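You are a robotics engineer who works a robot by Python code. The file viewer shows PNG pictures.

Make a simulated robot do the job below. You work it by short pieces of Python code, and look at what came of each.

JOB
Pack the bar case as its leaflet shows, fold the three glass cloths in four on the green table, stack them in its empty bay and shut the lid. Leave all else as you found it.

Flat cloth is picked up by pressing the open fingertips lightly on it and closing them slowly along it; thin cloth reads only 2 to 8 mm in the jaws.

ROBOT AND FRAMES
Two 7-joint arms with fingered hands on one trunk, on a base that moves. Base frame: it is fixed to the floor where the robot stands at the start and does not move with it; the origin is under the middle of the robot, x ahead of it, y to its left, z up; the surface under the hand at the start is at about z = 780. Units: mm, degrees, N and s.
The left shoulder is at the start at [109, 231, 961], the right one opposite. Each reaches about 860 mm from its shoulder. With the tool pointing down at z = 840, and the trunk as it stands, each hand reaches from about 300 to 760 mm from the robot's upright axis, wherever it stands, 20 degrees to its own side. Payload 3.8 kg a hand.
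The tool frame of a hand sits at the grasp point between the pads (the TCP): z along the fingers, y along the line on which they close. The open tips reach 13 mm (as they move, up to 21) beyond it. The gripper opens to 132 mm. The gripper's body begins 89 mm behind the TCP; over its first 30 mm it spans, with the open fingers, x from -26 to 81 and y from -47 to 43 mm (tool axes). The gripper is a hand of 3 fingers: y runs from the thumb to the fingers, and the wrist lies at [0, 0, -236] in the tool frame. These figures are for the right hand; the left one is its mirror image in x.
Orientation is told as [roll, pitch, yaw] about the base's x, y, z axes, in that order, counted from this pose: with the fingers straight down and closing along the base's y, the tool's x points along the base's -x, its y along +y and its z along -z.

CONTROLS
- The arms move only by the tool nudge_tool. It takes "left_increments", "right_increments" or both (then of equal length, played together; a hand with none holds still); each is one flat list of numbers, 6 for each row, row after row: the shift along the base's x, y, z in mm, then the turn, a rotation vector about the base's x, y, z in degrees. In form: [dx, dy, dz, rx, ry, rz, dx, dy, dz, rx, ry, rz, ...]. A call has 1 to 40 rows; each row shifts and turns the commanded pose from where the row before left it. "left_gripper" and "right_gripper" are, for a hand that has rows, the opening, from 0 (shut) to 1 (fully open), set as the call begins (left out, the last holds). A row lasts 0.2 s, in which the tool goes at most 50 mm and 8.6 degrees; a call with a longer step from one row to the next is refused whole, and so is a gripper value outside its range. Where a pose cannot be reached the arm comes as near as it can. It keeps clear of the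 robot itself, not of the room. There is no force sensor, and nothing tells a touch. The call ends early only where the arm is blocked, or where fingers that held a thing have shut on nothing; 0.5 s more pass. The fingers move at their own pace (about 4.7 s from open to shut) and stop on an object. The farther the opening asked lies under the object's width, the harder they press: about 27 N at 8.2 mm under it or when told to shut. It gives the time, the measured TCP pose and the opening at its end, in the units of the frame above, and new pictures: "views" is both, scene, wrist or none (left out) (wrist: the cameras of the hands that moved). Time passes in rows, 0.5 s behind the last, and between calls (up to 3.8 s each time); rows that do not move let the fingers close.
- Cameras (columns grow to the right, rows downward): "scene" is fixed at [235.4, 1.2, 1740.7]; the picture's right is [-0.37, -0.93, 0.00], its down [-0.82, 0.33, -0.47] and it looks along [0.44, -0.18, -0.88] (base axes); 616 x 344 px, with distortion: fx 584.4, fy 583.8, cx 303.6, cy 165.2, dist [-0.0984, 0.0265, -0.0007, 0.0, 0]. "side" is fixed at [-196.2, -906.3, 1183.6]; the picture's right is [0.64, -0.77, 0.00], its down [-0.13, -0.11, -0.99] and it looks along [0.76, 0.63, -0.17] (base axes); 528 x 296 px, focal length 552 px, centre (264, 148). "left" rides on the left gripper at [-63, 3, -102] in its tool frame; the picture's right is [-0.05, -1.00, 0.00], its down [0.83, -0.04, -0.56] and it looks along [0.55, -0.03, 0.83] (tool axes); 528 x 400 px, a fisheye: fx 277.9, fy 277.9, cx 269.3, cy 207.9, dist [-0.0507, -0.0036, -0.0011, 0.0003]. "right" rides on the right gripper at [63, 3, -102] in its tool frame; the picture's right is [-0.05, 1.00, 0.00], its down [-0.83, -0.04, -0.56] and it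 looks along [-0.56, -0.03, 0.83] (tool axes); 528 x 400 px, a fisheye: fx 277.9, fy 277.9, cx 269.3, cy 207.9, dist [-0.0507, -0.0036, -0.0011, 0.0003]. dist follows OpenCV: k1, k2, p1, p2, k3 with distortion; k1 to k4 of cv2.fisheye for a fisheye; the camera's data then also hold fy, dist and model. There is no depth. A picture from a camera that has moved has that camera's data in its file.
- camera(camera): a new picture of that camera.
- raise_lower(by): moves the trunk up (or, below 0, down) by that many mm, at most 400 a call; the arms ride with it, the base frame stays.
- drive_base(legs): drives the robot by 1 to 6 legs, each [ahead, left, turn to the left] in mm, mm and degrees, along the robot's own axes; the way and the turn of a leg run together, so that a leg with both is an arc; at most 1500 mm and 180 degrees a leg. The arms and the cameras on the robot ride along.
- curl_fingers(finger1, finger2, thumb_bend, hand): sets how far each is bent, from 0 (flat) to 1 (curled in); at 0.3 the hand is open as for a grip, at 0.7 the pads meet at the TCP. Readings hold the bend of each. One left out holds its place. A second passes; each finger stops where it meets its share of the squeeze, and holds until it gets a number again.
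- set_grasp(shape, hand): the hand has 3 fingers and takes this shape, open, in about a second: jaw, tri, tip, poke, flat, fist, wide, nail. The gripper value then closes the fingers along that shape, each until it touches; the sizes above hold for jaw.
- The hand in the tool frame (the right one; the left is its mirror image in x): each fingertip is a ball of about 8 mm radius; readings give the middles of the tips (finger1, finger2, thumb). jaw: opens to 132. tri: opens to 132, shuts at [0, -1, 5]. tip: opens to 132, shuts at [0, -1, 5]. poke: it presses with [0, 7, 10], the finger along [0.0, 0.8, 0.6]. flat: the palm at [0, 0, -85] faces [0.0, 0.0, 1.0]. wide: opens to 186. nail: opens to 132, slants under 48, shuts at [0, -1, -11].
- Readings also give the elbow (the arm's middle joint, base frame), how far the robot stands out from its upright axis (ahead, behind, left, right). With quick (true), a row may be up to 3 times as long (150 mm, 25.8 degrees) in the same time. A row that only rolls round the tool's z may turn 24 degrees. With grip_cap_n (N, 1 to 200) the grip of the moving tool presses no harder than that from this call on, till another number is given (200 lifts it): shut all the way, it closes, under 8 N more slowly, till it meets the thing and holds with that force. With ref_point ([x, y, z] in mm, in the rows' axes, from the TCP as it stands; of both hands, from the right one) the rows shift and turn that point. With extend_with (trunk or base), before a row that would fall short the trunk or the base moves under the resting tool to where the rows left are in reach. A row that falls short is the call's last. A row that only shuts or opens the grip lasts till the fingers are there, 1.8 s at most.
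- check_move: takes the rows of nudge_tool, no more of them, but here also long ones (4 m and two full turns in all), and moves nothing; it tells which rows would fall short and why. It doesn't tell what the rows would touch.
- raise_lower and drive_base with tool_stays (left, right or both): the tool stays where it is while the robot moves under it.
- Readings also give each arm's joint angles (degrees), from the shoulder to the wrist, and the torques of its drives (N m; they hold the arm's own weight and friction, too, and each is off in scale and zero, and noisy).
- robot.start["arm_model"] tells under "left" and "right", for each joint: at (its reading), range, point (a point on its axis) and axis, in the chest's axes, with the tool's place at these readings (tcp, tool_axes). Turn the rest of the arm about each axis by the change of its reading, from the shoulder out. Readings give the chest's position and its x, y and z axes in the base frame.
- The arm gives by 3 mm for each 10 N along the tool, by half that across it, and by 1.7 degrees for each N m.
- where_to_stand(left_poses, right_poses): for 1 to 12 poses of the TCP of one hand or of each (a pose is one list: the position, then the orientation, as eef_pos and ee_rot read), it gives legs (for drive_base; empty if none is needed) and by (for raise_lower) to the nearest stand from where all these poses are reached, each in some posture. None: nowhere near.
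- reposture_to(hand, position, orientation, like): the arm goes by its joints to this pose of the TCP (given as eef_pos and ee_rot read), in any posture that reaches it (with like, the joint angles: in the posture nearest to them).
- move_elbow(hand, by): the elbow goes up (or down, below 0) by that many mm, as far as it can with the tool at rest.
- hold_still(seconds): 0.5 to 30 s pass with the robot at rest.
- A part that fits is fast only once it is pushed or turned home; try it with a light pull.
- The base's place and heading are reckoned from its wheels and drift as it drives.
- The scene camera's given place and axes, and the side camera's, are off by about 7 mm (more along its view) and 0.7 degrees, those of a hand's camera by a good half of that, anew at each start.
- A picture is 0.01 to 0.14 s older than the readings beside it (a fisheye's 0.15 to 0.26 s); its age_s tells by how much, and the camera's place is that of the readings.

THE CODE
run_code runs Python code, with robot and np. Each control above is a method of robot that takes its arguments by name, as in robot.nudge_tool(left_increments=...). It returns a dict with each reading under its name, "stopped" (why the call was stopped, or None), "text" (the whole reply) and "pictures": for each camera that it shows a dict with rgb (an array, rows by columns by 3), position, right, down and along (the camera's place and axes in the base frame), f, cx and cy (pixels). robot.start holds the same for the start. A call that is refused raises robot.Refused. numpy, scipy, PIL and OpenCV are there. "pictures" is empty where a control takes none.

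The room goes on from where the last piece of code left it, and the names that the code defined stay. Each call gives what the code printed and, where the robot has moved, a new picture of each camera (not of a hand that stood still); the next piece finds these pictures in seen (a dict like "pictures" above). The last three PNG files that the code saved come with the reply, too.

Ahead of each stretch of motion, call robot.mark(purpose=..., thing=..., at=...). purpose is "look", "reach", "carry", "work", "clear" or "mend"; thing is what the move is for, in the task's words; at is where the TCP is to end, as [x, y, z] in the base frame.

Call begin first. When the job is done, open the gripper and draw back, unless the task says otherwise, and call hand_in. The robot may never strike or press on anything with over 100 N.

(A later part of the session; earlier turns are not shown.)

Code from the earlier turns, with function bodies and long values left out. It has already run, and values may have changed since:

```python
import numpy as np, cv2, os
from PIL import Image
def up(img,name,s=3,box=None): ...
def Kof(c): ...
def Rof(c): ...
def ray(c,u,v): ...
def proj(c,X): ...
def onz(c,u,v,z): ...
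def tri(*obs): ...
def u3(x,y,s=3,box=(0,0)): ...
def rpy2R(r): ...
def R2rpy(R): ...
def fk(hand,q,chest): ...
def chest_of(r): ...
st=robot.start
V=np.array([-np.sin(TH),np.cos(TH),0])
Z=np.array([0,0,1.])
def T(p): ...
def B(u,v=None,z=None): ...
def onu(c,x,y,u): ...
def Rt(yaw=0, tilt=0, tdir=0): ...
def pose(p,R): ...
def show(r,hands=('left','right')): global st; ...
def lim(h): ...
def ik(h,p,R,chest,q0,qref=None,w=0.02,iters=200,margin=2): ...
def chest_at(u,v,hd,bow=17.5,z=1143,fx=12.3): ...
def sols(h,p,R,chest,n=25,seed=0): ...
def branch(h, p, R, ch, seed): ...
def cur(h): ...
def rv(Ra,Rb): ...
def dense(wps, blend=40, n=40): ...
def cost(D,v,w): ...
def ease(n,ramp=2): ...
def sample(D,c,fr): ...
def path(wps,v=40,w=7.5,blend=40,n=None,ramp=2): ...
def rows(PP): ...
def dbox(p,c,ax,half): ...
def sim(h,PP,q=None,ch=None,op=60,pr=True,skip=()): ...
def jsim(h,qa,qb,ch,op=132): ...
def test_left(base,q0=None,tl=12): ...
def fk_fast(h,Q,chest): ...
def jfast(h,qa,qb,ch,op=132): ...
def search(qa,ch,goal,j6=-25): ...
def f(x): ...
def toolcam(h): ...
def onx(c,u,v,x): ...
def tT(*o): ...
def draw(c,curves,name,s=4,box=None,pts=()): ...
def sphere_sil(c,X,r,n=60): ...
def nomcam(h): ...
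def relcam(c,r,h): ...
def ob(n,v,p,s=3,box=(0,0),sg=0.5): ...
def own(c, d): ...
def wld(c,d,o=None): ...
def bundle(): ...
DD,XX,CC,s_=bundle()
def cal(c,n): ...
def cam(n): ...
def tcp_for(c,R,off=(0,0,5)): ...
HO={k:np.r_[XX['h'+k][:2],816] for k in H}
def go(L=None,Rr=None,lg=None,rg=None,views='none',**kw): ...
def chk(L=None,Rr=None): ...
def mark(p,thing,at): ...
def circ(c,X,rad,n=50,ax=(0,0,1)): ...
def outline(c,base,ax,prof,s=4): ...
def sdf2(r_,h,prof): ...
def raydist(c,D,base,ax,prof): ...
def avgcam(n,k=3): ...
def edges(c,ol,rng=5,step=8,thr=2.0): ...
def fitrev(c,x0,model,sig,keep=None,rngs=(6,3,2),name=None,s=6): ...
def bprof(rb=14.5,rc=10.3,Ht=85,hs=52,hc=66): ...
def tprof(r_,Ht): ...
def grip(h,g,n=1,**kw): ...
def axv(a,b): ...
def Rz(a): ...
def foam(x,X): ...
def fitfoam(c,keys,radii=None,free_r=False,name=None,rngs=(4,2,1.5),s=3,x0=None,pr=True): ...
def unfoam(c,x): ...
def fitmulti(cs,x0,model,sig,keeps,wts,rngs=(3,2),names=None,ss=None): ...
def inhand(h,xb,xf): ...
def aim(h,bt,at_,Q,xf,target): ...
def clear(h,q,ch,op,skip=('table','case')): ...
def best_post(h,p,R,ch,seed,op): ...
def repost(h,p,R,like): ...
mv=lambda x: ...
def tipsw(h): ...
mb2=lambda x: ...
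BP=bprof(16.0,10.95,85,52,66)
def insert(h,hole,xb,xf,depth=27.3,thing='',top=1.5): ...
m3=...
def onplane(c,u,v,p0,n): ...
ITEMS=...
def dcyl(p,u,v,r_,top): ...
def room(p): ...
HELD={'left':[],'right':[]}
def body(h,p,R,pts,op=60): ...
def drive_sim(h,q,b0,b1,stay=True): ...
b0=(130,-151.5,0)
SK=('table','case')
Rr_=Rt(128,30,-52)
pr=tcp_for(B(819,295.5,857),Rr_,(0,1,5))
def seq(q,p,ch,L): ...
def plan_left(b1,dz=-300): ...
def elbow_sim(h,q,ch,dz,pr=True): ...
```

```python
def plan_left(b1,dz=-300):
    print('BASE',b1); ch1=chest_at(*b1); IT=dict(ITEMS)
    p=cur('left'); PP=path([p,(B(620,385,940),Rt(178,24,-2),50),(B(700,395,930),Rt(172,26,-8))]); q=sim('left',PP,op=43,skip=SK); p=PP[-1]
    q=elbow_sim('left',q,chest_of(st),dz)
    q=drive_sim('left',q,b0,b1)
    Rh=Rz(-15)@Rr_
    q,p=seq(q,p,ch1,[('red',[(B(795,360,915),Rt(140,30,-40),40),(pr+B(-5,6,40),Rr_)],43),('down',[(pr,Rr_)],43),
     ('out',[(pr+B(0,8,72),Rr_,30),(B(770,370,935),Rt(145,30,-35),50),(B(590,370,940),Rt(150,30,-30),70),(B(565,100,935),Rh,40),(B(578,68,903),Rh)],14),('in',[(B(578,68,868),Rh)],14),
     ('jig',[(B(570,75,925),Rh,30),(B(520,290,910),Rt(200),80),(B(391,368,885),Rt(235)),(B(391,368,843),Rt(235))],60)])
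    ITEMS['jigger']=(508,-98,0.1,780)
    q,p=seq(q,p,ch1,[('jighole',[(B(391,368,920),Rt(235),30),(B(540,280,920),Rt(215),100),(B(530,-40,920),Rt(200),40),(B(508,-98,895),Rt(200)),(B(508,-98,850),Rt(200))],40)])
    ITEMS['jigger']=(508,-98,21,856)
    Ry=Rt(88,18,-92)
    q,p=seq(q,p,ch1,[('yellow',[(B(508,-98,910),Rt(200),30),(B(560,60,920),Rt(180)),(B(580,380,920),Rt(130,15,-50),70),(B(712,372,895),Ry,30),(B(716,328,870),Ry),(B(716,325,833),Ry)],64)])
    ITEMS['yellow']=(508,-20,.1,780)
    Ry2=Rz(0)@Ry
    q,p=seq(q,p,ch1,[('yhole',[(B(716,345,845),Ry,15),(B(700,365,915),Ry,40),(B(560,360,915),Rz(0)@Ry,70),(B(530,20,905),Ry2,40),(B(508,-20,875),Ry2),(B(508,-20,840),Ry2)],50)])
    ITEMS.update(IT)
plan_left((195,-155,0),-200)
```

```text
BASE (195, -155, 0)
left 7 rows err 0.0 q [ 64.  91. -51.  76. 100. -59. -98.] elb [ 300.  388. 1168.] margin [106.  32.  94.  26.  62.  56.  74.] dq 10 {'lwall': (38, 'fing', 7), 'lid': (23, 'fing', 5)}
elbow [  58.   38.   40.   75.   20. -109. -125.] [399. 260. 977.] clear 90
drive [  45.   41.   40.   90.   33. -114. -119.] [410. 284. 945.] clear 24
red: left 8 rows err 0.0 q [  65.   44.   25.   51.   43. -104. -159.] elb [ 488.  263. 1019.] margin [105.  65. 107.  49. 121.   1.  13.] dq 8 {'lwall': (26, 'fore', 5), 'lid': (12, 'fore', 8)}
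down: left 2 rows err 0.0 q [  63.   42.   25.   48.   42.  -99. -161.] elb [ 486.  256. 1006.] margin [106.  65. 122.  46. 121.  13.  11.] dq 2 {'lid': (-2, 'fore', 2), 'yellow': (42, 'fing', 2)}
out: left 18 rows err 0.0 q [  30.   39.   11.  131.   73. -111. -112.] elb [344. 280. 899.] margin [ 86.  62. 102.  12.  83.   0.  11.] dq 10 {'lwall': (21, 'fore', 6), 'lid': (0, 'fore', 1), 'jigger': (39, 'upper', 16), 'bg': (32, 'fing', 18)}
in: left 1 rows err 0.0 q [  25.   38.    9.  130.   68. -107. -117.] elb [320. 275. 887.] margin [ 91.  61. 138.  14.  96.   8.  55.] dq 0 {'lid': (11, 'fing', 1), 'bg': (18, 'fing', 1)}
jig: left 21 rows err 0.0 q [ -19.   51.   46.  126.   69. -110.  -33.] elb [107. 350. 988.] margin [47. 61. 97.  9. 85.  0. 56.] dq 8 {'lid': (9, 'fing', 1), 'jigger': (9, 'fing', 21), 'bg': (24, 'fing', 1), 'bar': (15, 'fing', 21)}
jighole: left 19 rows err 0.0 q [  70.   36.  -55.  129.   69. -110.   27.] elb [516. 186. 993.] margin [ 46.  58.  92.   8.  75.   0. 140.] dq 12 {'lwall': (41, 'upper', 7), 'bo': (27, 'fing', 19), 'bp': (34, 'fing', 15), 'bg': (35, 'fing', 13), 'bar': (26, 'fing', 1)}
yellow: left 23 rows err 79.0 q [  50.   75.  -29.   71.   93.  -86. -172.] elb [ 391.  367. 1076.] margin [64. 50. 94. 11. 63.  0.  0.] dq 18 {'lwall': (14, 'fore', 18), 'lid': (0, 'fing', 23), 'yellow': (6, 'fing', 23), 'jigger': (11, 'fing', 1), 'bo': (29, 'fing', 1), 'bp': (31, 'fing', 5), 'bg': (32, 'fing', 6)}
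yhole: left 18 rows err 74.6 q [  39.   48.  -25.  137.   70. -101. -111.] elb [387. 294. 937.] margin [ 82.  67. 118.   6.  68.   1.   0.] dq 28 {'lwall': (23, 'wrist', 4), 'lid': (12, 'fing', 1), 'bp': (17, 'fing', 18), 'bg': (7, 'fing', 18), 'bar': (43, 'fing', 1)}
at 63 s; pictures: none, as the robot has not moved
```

```python
b1=(195,-155,0); ch1=chest_at(*b1)
PP=path([cur('left'),(B(615,388,940),Rt(178,24,-2),45),(B(700,395,930),Rt(172,26,-8))]); q=sim('left',PP,op=43,skip=SK); p=PP[-1]
for dz in(-100,-130,-150):
    q2=elbow_sim('left',q,chest_of(st),dz); q2=drive_sim('left',q2,b0,b1); Rh=Rz(-15)@Rr_
    seq(q2,p,ch1,[('red',[(B(795,360,915),Rt(140,30,-40),40),(pr+B(-5,6,40),Rr_)],43),('down',[(pr,Rr_)],43),
     ('out',[(pr+B(0,8,72),Rr_,30),(B(770,370,935),Rt(145,30,-35),50),(B(590,370,940),Rt(150,30,-30),70),(B(565,100,935),Rh,40),(B(578,68,903),Rh)],14),('in',[(B(578,68,868),Rh)],14)])
t=chk(PP)
if 'every row is in reach' in t:
    mark('reach','red bottle',pr); r=go(PP)
```

```text
left 7 rows err 0.0 q [ 64.  91. -51.  76. 100. -59. -98.] elb [ 300.  388. 1168.] margin [106.  32.  94.  26.  61.  56.  74.] dq 10 {'lwall': (38, 'fing', 7), 'lid': (25, 'fing', 5)}
elbow [ 45.  72.  -4.  74.  73. -81. -99.] [ 310.  375. 1068.] clear 175
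drive [ 25.  78.   9.  88.  78. -79. -95.] [ 310.  396. 1072.] clear 24
red: left 8 rows err 0.0 q [  63.   61.  -12.   51.   82.  -88. -151.] elb [ 456.  318. 1060.] margin [ 92.  70. 135.  49.  82.  27.  21.] dq 11 {'lwall': (26, 'fore', 5), 'lid': (19, 'fing', 3)}
down: left 2 rows err 0.0 q [  61.   58.  -13.   48.   80.  -84. -153.] elb [ 459.  309. 1044.] margin [108.  81. 134.  46.  83.  29.  19.] dq 2 {'lid': (23, 'fore', 2), 'yellow': (42, 'fing', 2)}
out: left 18 rows err 0.0 q [  28.   72.   -6.  131.   87.  -76. -106.] elb [ 326.  382. 1036.] margin [ 62.  70. 109.  12.  68.  26.  20.] dq 13 {'lwall': (21, 'fore', 6), 'lid': (14, 'fing', 5), 'bg': (32, 'fing', 18)}
in: left 1 rows err 0.0 q [  26.   69.   -9.  130.   82.  -74. -109.] elb [ 317.  378. 1019.] margin [ 92.  78. 138.  14.  82.  41.  63.] dq 0 {'lid': (11, 'fing', 1), 'bg': (18, 'fing', 1)}
elbow [  45.   65.    6.   74.   63.  -88. -102.] [ 322.  360. 1037.] clear 146
drive [ 29.  67.  18.  89.  68. -90. -98.] [ 327.  377. 1024.] clear 24
red: left 8 rows err 0.0 q [  62.   57.   -3.   51.   73.  -92. -151.] elb [ 461.  308. 1047.] margin [ 96.  80. 130.  49.  91.  23.  21.] dq 10 {'lwall': (26, 'fore', 5), 'lid': (19, 'fing', 3)}
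down: left 2 rows err 0.0 q [  61.   54.   -4.   48.   72.  -88. -154.] elb [ 463.  299. 1032.] margin [109.  77. 143.  46.  91.  25.  18.] dq 2 {'lid': (19, 'fore', 2), 'yellow': (42, 'fing', 2)}
out: left 18 rows err 0.0 q [  28.   58.    2.  131.   81.  -91. -108.] elb [330. 348. 969.] margin [ 72.  78. 108.  12.  75.  19.  19.] dq 11 {'lwall': (21, 'fore', 6), 'lid': (14, 'fing', 5), 'bg': (32, 'fing', 18)}
in: left 1 rows err 0.0 q [  24.   56.   -0.  130.   77.  -88. -112.] elb [314. 343. 954.] margin [ 90.  79. 147.  14.  87.  27.  60.] dq 0 {'lid': (11, 'fing', 1), 'bg': (18, 'fing', 1)}
elbow [  46.   59.   13.   75.   55.  -94. -105.] [ 334.  343. 1016.] clear 120
drive [  32.   60.   24.   89.   60.  -97. -102.] [344. 357. 994.] clear 24
red: left 8 rows err 0.0 q [  62.   54.    4.   51.   66.  -95. -153.] elb [ 467.  299. 1038.] margin [ 99.  77. 124.  49.  98.  18.  19.] dq 10 {'lwall': (26, 'fore', 5), 'lid': (19, 'fing', 3)}
down: left 2 rows err 0.0 q [  61.   51.    3.   48.   65.  -91. -155.] elb [ 467.  290. 1023.] margin [109.  74. 143.  46.  98.  22.  17.] dq 2 {'lid': (14, 'fore', 2), 'yellow': (42, 'fing', 2)}
out: left 18 rows err 0.0 q [  29.   47.    7.  131.   77. -102. -110.] elb [336. 312. 926.] margin [ 79.  70. 106.  12.  79.   9.  18.] dq 10 {'lwall': (21, 'fore', 6), 'lid': (14, 'fing', 5), 'jigger': (44, 'upper', 18), 'bg': (32, 'fing', 18)}
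in: left 1 rows err 0.0 q [  24.   45.    5.  130.   72.  -99. -114.] elb [316. 307. 913.] margin [ 90.  68. 142.  14.  92.  16.  58.] dq 0 {'lid': (11, 'fing', 1), 'bg': (18, 'fing', 1)}
every row is in reach
left fingertips at the last pose, as now bent (base frame): [[747.0, 223.0, 920.0], [768.0, 215.0, 930.0], [777.0, 275.0, 926.0]]
t 65.0 stopped None
left T [700.7 394.7 929.1] rpy [0.2, 25.7, 160.7] w 43.2 q [65.0, 90.5, -52.3, 74.9, 100.0, -58.8, -97.6] elbowT [ 302.1  386.8 1168.8]
chestT [ 141.1 -151.5 1146.5] bow 16.9 base [94.6, -173.3, -11.5] out [600.0, 280.0, 620.0, 560.0] travel [-439.0, 43.0]
   left off [ 0.7 -0.3 -0.9] [-0.1  0.3  0.1]
at 65 s; pictures: scene, left, side
```

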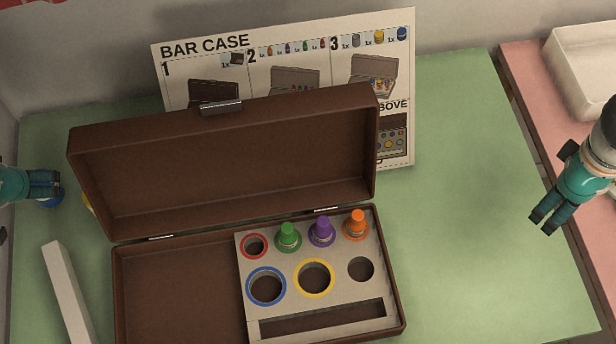

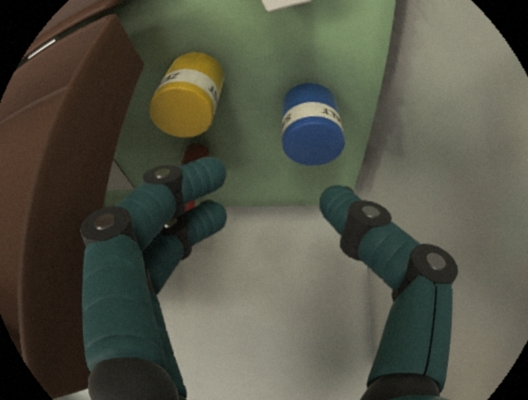

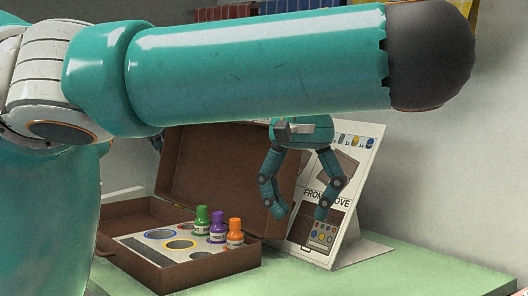

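```python
sd=cam('side')
for v_ in(-150,-230): print([T(onplane(sd,*p,B(0,v_,0),V)).round(0) for p in[(101,165),(100,220),(96,260),(90,290)]])
L8=avgcam('left',2)
mt=lambda x:(B(x[0],x[1],781.7),Z,tprof(*x[2:]))
xy=fitrev(L8,[716,322.4,25.5,57],mt,[5,5,2,3]); xbl=fitrev(L8,[759,424.5,25.5,57],mt,[5,5,2,3])
mark('reach','red bottle',pr)
r=robot.move_elbow(hand='left',by=-120); show(r,['left'])
```

```text
[array([ 304., -150., 1019.]), array([ 298., -150.,  935.]), array([ 289., -150.,  874.]), array([ 277., -150.,  829.])]
[array([ 271., -230., 1035.]), array([ 266., -230.,  960.]), array([ 257., -230.,  905.]), array([ 247., -230.,  865.])]
fit [717.59, 322.66, 25.73, 56.64] n 114 med 0.11
fit [759.84, 422.25, 25.15, 57.61] n 109 med 0.11
t 66.8 stopped None
left T [700.2 394.9 929.2] rpy [0.1, 26.0, 160.9] w 43.2 q [44.5, 68.7, 1.2, 74.7, 68.1, -84.6, -99.8] elbowT [ 315.   368.  1050.9]
chestT [ 142.2 -151.5 1144. ] bow 17.3 base [94.6, -173.3, -11.5] out [600.0, 280.0, 620.0, 560.0] travel [-439.0, 43.0]
at 67 s; pictures: scene, side
```

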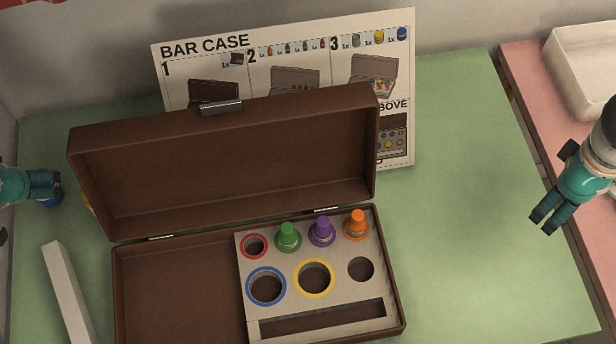

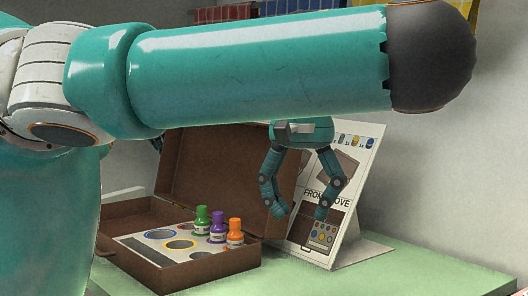

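```python
mark('reach','red bottle',pr)
r=robot.drive_base(legs=[[65,0,0]]); show(r)
PP=path([cur('left'),(B(800,355,912),Rt(142,30,-38),30),(pr+B(-5,6,40),Rr_)],v=30)
q=sim('left',PP,op=43,skip=SK); sim('left',path([PP[-1],(pr,Rr_)]),q,op=43,skip=SK); t=chk(PP)
```

```text
t 68.4 stopped None
left T [762.5 394.9 930.1] rpy [0.0, 26.1, 160.9] w 43.2 q [44.5, 68.8, 1.1, 74.7, 68.2, -84.5, -99.8] elbowT [ 378.2  368.7 1051.9]
right T [ 561.7 -379.1  969.7] rpy [-0.3, -0.1, 18.4] w 39.9 q [85.3, 80.1, -53.4, 130.0, -80.7, 94.1, 131.4] elbowT [ 438.2 -649.6 1180.1]
chestT [ 204.3 -151.2 1144.3] bow 17.3 base [157.1, -185.7, -11.2] out [600.0, 280.0, 620.0, 560.0] travel [-440.0, 42.0]
left 8 rows err 0.0 q [  63.   58.   -8.   50.   77.  -89. -151.] elb [ 458.  314. 1055.] margin [107.  79. 139.  48.  87.  26.  21.] dq 9 {'lwall': (34, 'fore', 5), 'lid': (29, 'fing', 3)}
left 2 rows err 0.0 q [  62.   55.   -9.   47.   76.  -85. -154.] elb [ 461.  304. 1040.] margin [108.  78. 138.  45.  88.  28.  18.] dq 2 {'lid': (21, 'fore', 2), 'yellow': (42, 'fing', 2)}
every row is in reach
left fingertips at the last pose, as now bent (base frame): [[829.0, 130.0, 890.0], [838.0, 111.0, 902.0], [886.0, 147.0, 897.0]]
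at 68 s; pictures: scene, right, left, side
```

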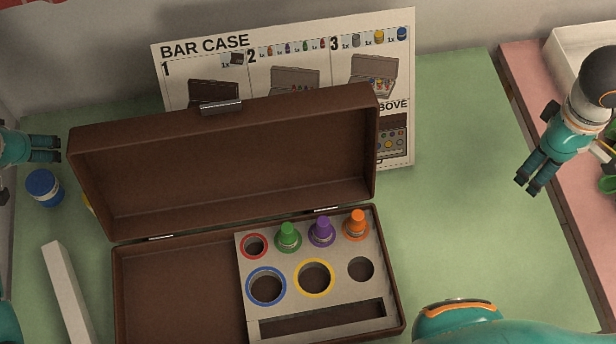

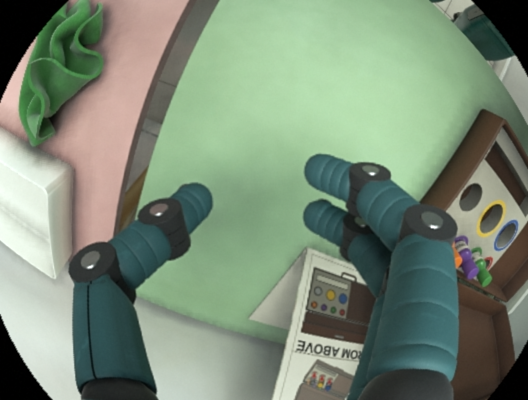

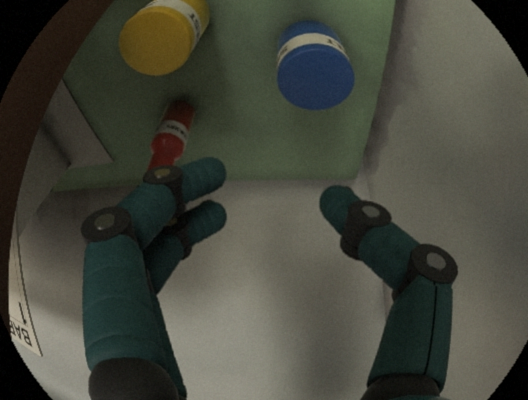

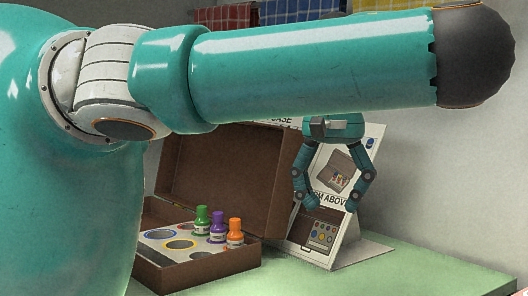

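```python
if 'every row is in reach' in t:
    mark('reach','red bottle',pr); r=go(PP)
L9=avgcam('left',6)
mv=lambda x:(B(x[0],x[1],781.7),Z,BP)
xp=fitrev(L9,[820,295.5],mv,[5,5],name='a.png',s=6)
g=(255*(L9['rgb']/255.)**0.6).astype(np.uint8); up(g,'b.png',3)
def rectify(c,o,e1,e2,w,h,name,s=3,gam=0.6):
    a,b=np.meshgrid(np.arange(0,w,1/s),np.arange(0,h,1/s)); X=o+a.reshape(-1,1)*e1+b.reshape(-1,1)*e2; p=proj(c,X).astype(np.float32)
    im=cv2.remap(c['rgb'],p[:,0].reshape(a.shape),p[:,1].reshape(a.shape),cv2.INTER_CUBIC); im=(255*(im/255.)**gam).astype(np.uint8)
    if name: Image.fromarray(im).save(name)
    return im
e1=XX['lTR']-XX['lTL']; e1/=np.linalg.norm(e1); e2=XX['lBR']-XX['lTR']; e2/=np.linalg.norm(e2)
_=rectify(L9,XX['lTL']-10*e1-10*e2,e1,e2,440,320,'c.png')
```

```text
t 70.4 stopped None
left T [814.3 304.1 900.6] rpy [0.3, 30.0, 116.8] w 43.2 q [63.3, 58.0, -8.1, 49.8, 76.8, -89.5, -150.9] elbowT [ 459.7  312.9 1054.9]
chestT [ 205.3 -151.2 1143.9] bow 17.3 base [157.3, -185.7, -11.2] out [670.0, 280.0, 600.0, 560.0] travel [-440.0, 42.0]
   left off [ 1.1 -0.  -0.7] [-0.1  0.2  0.1]
fit [823.33, 296.16] n 136 med 0.19
at 70 s; pictures: scene, left, side, a.png, b.png, c.png
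```

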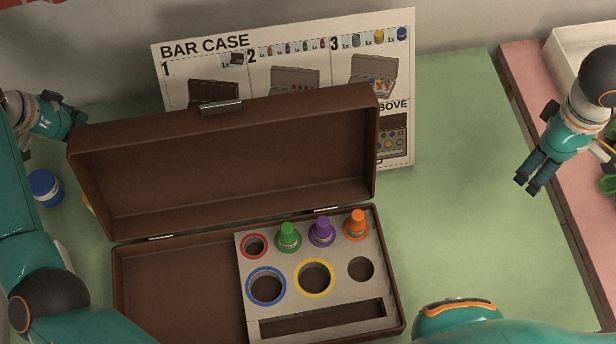

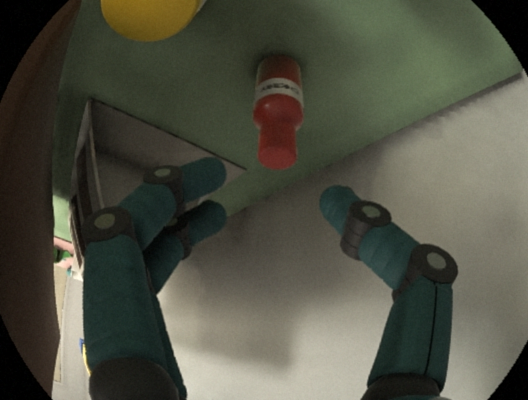

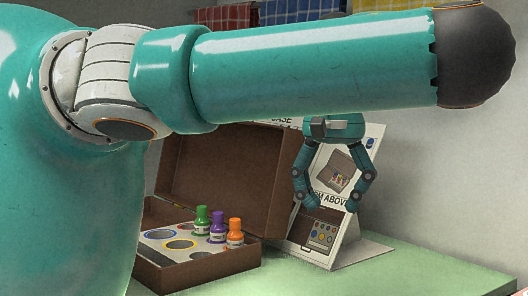

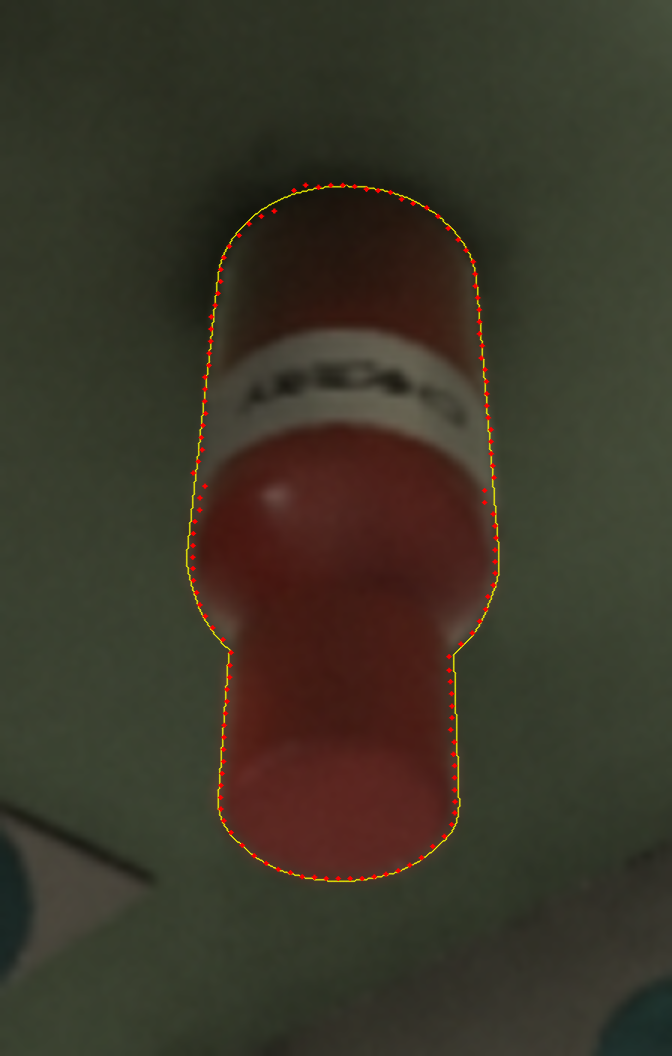

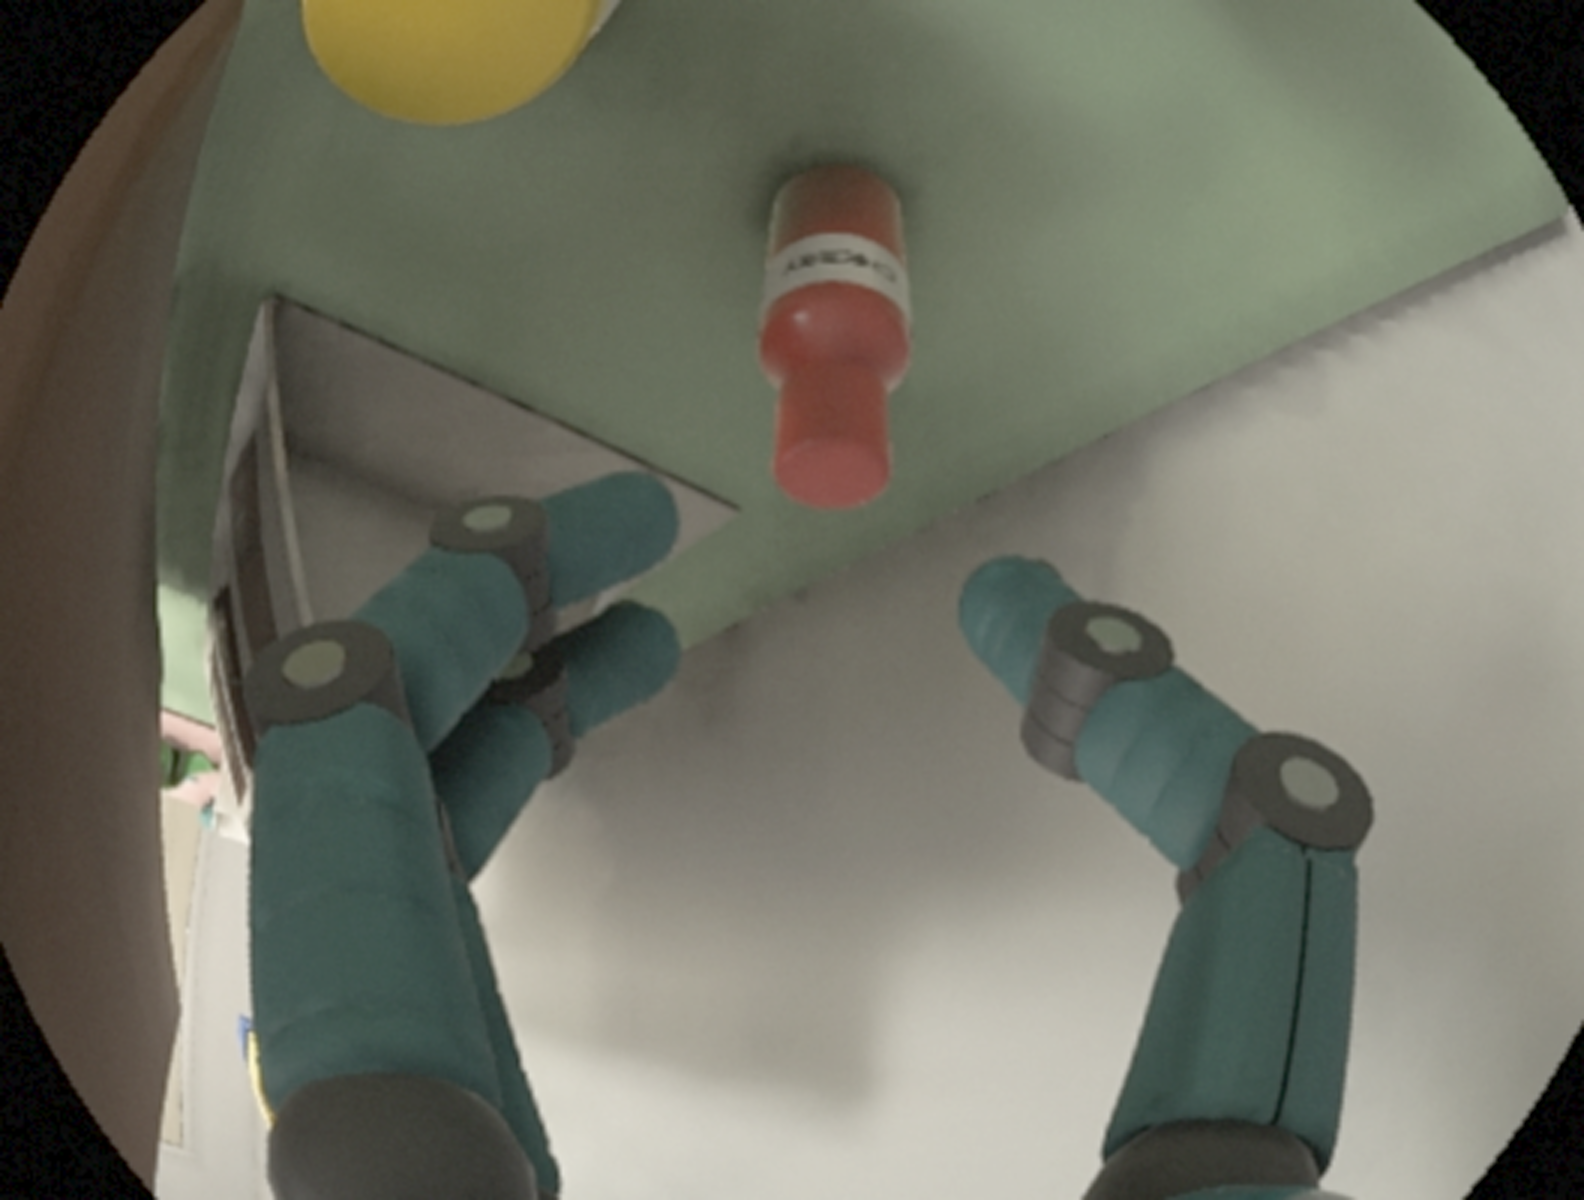

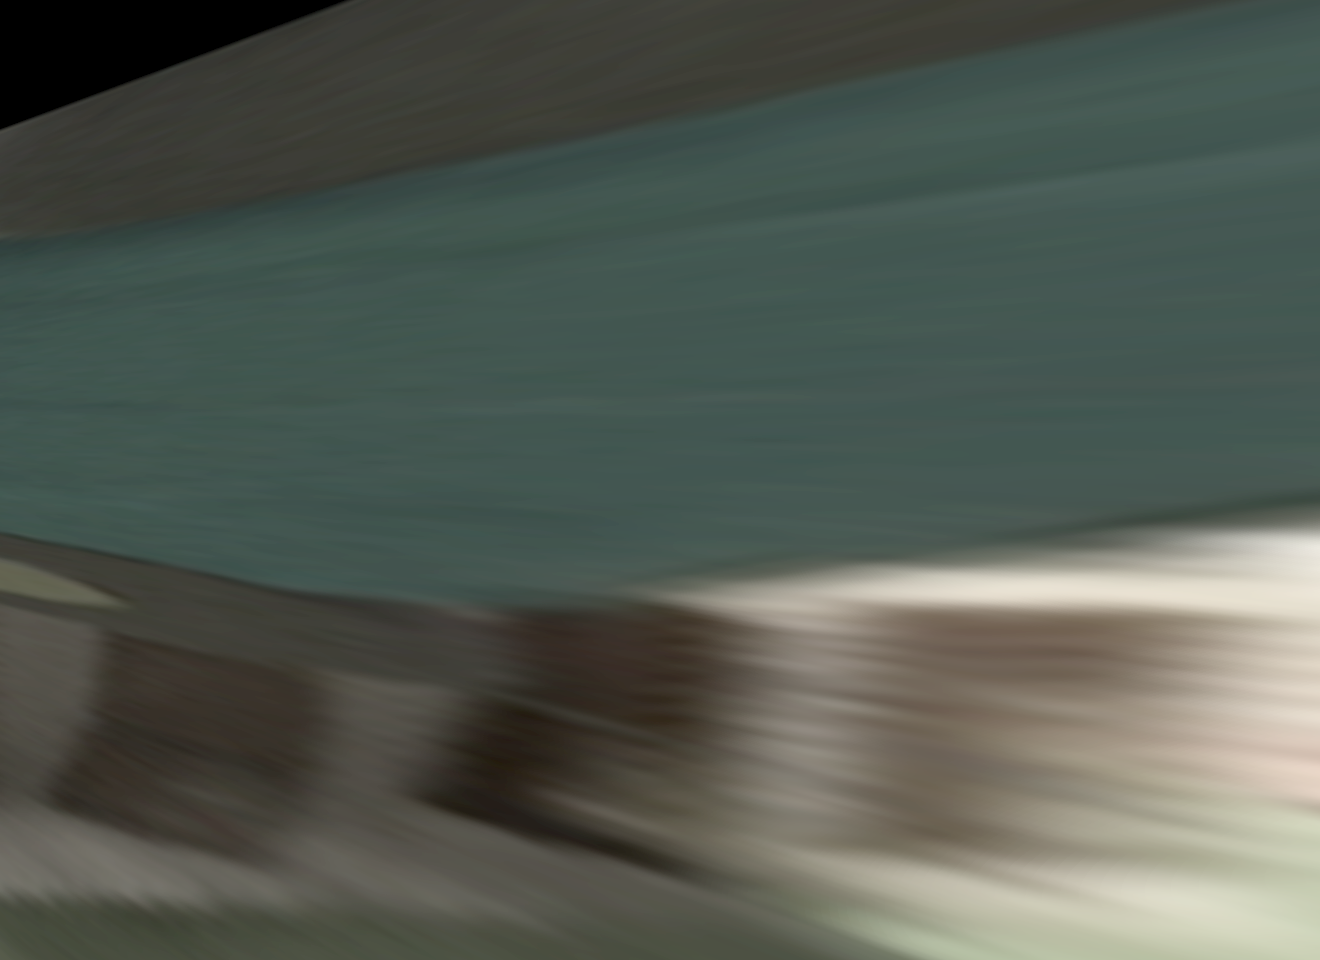

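```python
BPL=bprof(15.7,10.6,85,52,66)
m3L=lambda x:(B(*x[:3]),Z,BPL)
xp=fitrev(L9,[823.3,296.2,781.7],m3L,[5,5,2])
pg=tcp_for(B(*xp)+Z*75,Rr_,(0,0.8,5))
mark('reach','red bottle',pg)
PP=path([cur('left'),(pg+B(-2,2,20),Rr_,10),(pg,Rr_)],v=16,ramp=1); sim('left',PP,op=43,skip=SK)
r=go(PP)
Lc=avgcam('left',3); xp=fitrev(Lc,xp,m3L,[3,3,2],name='a.png')
p,R=cur('left'); off=R.T@(B(*xp)+Z*75-p); print('cap in tool',off)
if np.abs(off-[0,0.8,5]).max()<2.5:
    r=grip('left',0.0,grip_cap_n=12)
    p,R=cur('left'); bt=R.T@(B(*xp)-p)
    HELD['left']=[(bt+R.T@Z*h,16) for h in(16,45)]
    Rh=Rz(-5)@R; ph=HO['red']+B(2,0,7)-Rh@bt
    PP=path([(p,R),(p+B(-3,10,75),R,30),(B(775,372,938),Rz(15)@R,50),(B(590,372,940),Rz(22)@R,70),(ph+B(-20,50,35),Rh,40),(ph+B(-3,3,22),Rh,15),(ph,Rh)],v=35)
    q=sim('left',PP,op=14,skip=('table',)); t=chk(PP)
```

```text
fit [823.27, 296.16, 781.7] n 137 med 0.15
left 4 rows err 0.0 q [  63.   55.   -9.   45.   75.  -85. -154.] elb [ 465.  302. 1042.] margin [107.  78. 138.  43.  87.  26.  18.] dq 2 {'lid': (18, 'fore', 4), 'yellow': (44, 'fing', 4)}
t 71.7 stopped None
left T [821.7 298.7 861. ] rpy [-0.2, 29.7, 116.1] w 43.2 q [63.0, 54.9, -9.3, 45.6, 75.2, -85.6, -154.5] elbowT [ 465.2  301.7 1042.2]
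chestT [ 205.1 -151.1 1143.9] bow 17.3 base [157.3, -185.7, -11.2] out [680.0, 280.0, 600.0, 560.0] travel [-440.0, 42.0]
   left off [-0.6  0.1 -0. ] [ 0.3 -0.  -0.3]
fit [823.63, 295.34, 780.83] n 178 med 0.15
cap in tool [0.8 0.6 6.4]
t 74.1 stopped None
left T [821.9 298.5 860.6] rpy [-0.2, 29.6, 116.2] w 11.9 q [63.0, 54.9, -9.3, 45.7, 75.1, -85.6, -154.4] elbowT [ 465.2  301.7 1042.2]
chestT [ 205.2 -151.1 1143.9] bow 17.3 base [157.3, -185.7, -11.2] out [680.0, 280.0, 600.0, 560.0] travel [-440.0, 42.0]
  tips [[-11.8, 5.5, 4.0], [11.7, 16.3, 4.5], [-0.2, -16.2, 3.9]]
left 20 rows err 0.0 q [ 28.  64.  -3. 134.  78. -83. -95.] elb [ 323.  370. 1000.] margin [ 68.  75. 110.   9.  75.  23.  18.] dq 10 {'lwall': (17, 'fore', 6), 'case': (-12, 'held', 20), 'lid': (17, 'fing', 5), 'yellow': (26, 'held', 7), 'blue': (32, 'held', 6), 'bg': (26, 'held', 20), 'bar': (34, 'held', 9)}
every row is in reach
left fingertips at the last pose, as now bent (base frame): [[576.0, -40.0, 894.0], [574.0, -63.0, 905.0], [599.0, -42.0, 900.0]]
at 74 s; pictures: scene, left, side, a.png
```

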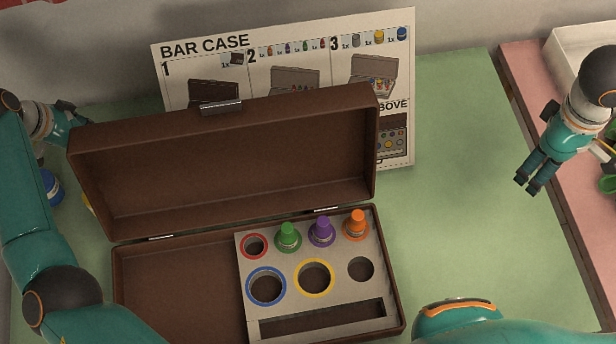

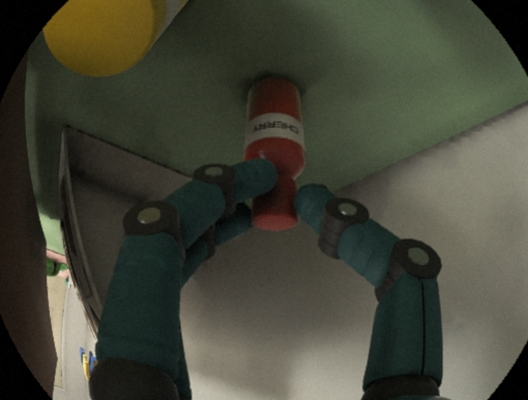

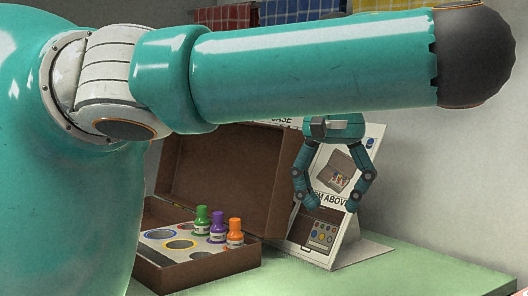

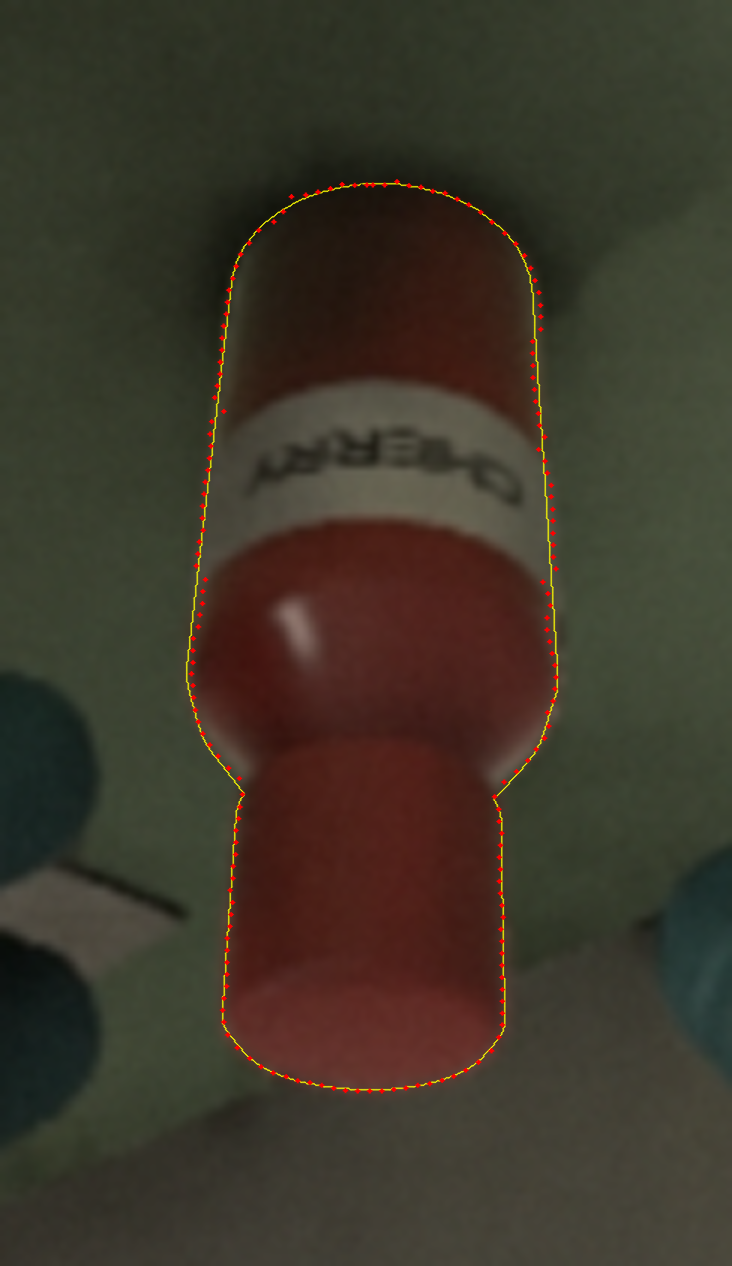

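```python
Lc2=avgcam('left',3)
print('before, true size',fitrev(Lc,xp,m3,[6,6,6]),'after',fitrev(Lc2,xp,m3,[6,6,6],keep=lambda E,h:(h<55)|(h>82),name='a.png'))
mt=lambda x:(B(*x[:3]),Z,tprof(25.6,57))
up(np.hstack([Lc['rgb'][60:250,210:340],Lc2['rgb'][60:250,210:340]]),'b.png',5)
print(grip.__name__,st['left_fingertips'])
```

```text
fit [824.31, 294.75, 780.22] n 178 med 0.19
fit [825.04, 294.88, 781.95] n 129 med 0.21
before, true size [824.3 294.7 780.2] after [825.  294.9 781.9]
grip [[-11.8, 5.5, 4.0], [11.7, 16.3, 4.5], [-0.2, -16.2, 3.9]]
at 74 s; pictures: a.png, b.png
```

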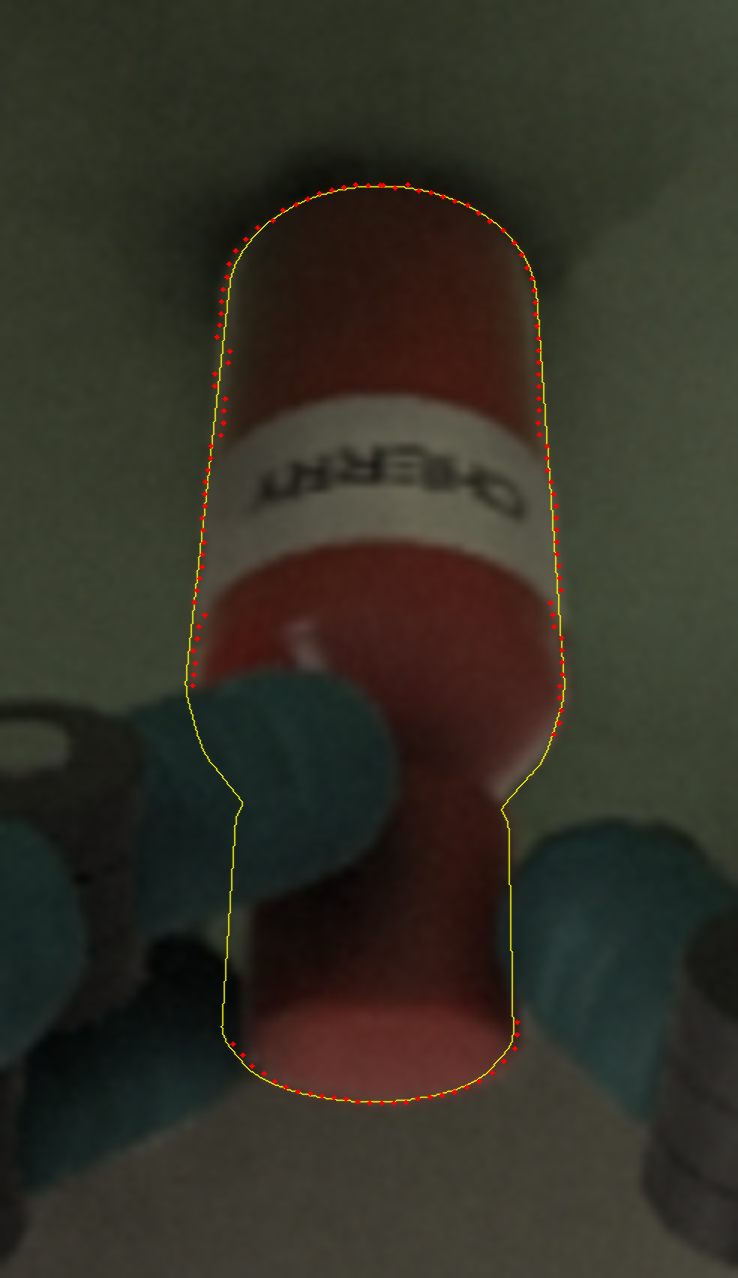

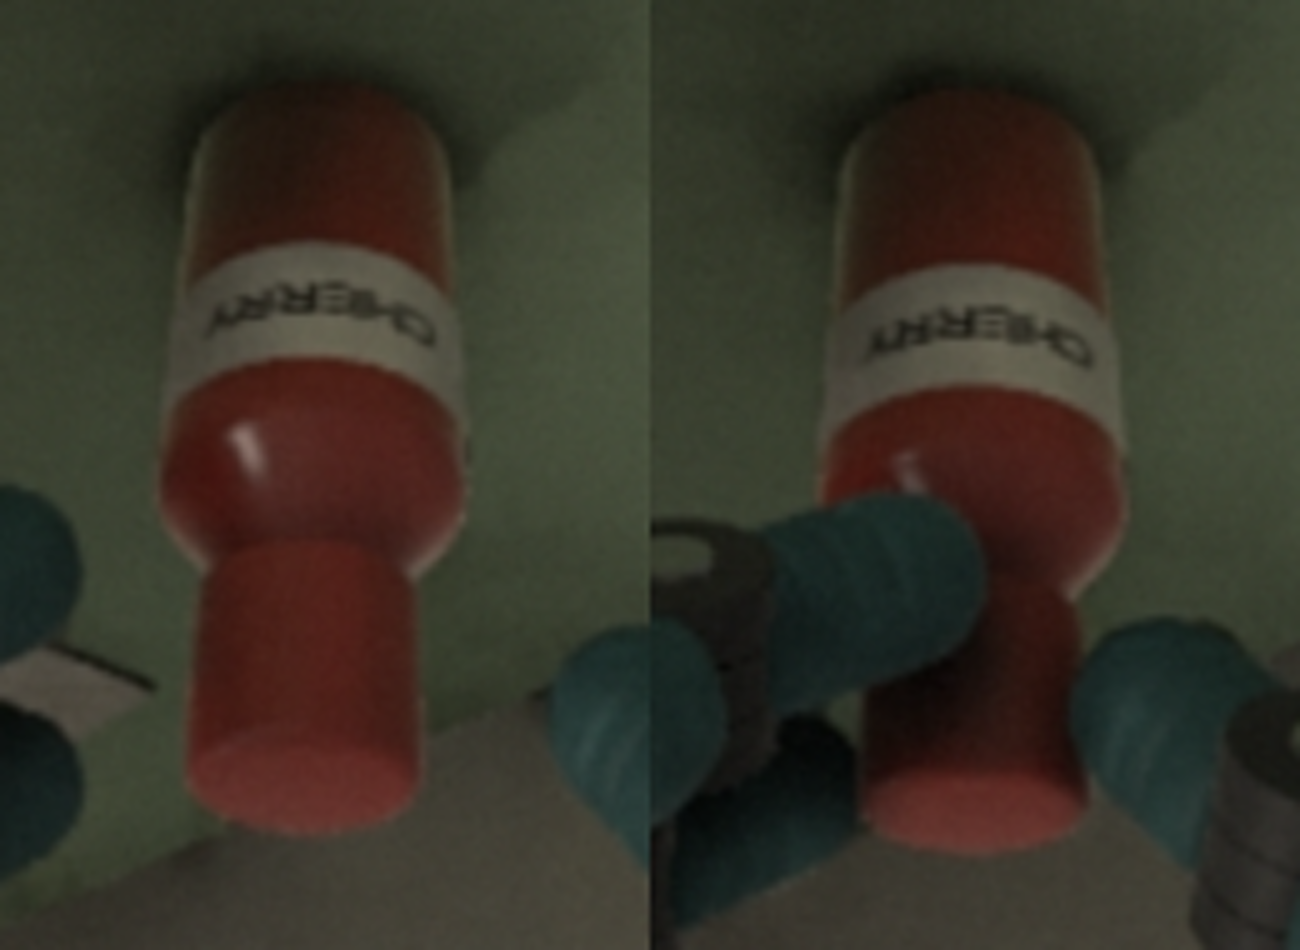

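```python
HELD['left']=[]
mark('mend','red bottle',cur('left')[0]+B(2,-2.4,0))
r=grip('left',0.25)
Lc=avgcam('left',4); xp=fitrev(Lc,[824.3,294.7,780.2],m3,[6,6,3],keep=lambda E,h:(h<55)|(h>70),name='a.png')
p,R=cur('left'); d=B(*xp)+Z*75-(p+R@np.array([0,0.3,5])); e=B(np.cos(np.radians(-52)),np.sin(np.radians(-52)),0); print('offset',T(d),d@e)
```

```text
t 75.3 stopped None
left T [821.9 298.4 861. ] rpy [-0.2, 29.7, 116.1] w 33.7 q [63.0, 54.9, -9.3, 45.7, 75.2, -85.6, -154.4] elbowT [ 465.2  301.7 1042.2]
chestT [ 205.3 -151.2 1143.9] bow 17.3 base [157.3, -185.7, -11.2] out [680.0, 280.0, 600.0, 560.0] travel [-440.0, 42.0]
  tips [[-12.8, 23.8, 4.8], [11.8, 25.1, 4.6], [0.4, -25.1, 3.9]]
fit [828.43, 289.84, 780.38] n 147 med 0.21
offset [ 5.2 -6.4 -1.3] 8.23661350375149
at 75 s; pictures: scene, left, side, a.png
```

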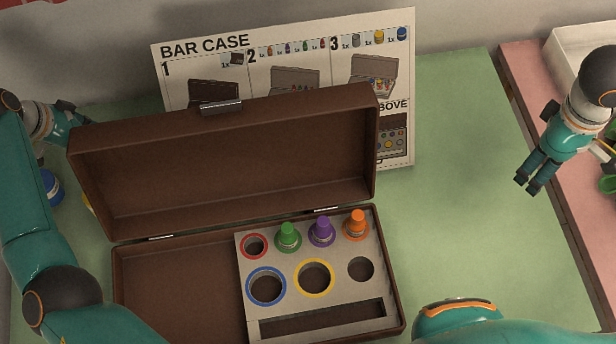

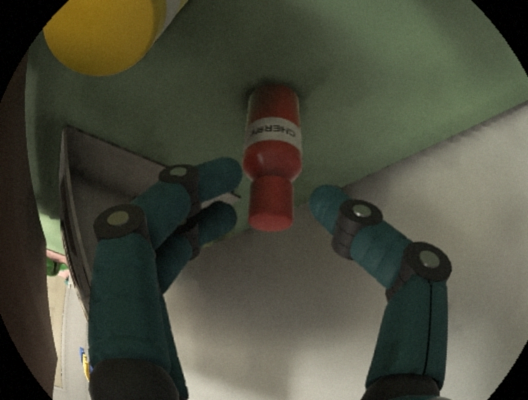

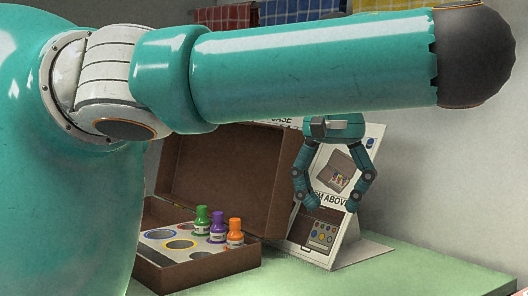

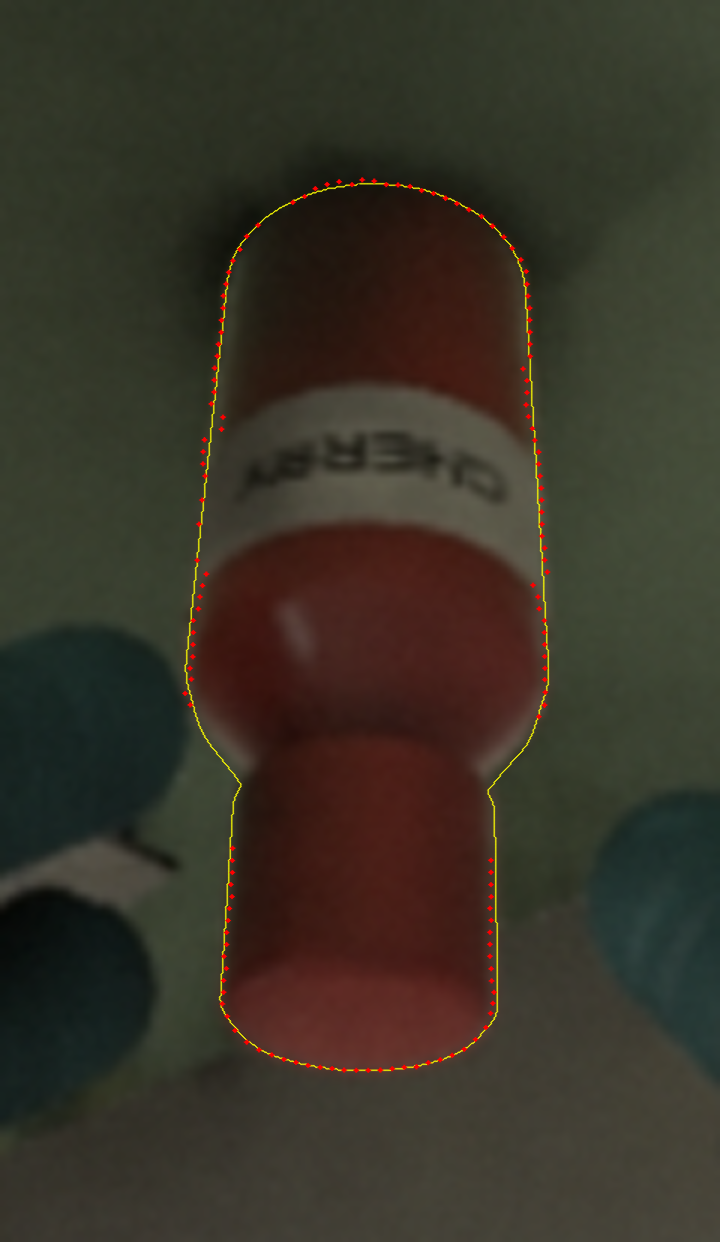

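```python
Rr2=Rt(125,29,-55); e=B(np.cos(np.radians(-55)),np.sin(np.radians(-55)),0)
pg=tcp_for(B(*xp)+Z*75.5+e*0.8,Rr2,(0,0.3,5))
PP=path([cur('left'),(pg,Rr2)],v=6,w=2,ramp=1); sim('left',PP,op=34,skip=SK)
mark('mend','red bottle',pg); r=go(PP)
Lc=avgcam('left',4); xp=fitrev(Lc,xp,m3,[6,6,2],keep=lambda E,h:(h<55)|(h>70))
p,R=cur('left'); d=B(*xp)+Z*75.5-(p+R@np.array([0,0.3,5])); print('offset',T(d),d@e)
if -2.2<d@e<0.8:
    r=grip('left',0.0,grip_cap_n=10)
    Lc2=avgcam('left',3); up(np.hstack([Lc['rgb'][60:250,210:340],Lc2['rgb'][60:250,210:340]]),'b.png',5)
```

```text
left 2 rows err 0.0 q [  67.   54.  -11.   41.   74.  -86. -158.] elb [ 479.  291. 1050.] margin [103.  77. 136.  39.  89.  29.  14.] dq 2 {'lid': (6, 'fore', 2)}
t 76.2 stopped None
left T [828.  291.5 860.2] rpy [0.2, 29.3, 113.9] w 34.0 q [66.5, 53.5, -10.7, 40.7, 74.6, -86.4, -158.3] elbowT [ 478.4  291.2 1050. ]
chestT [ 205.3 -151.2 1143.9] bow 17.3 base [157.3, -185.7, -11.2] out [690.0, 280.0, 600.0, 560.0] travel [-440.0, 42.0]
   left off [ 0.3  0.2 -0.1] [-0.3  0.   0.3]
fit [828.15, 289.8, 779.76] n 158 med 0.16
offset [-1.   0.4 -0.6] -0.9453785722659069
t 77.8 stopped None
left T [827.9 291.9 860.1] rpy [0.2, 29.3, 114.0] w 15.2 q [66.4, 53.5, -10.7, 40.7, 74.5, -86.4, -158.2] elbowT [ 478.4  291.2 1050. ]
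chestT [ 205.2 -151.1 1143.9] bow 17.3 base [157.3, -185.7, -11.2] out [680.0, 280.0, 600.0, 560.0] travel [-440.0, 42.0]
  tips [[-11.4, 12.7, 5.3], [11.8, 15.6, 5.6], [0.0, -15.0, 4.5]]
at 78 s; pictures: scene, left, side, b.png
```

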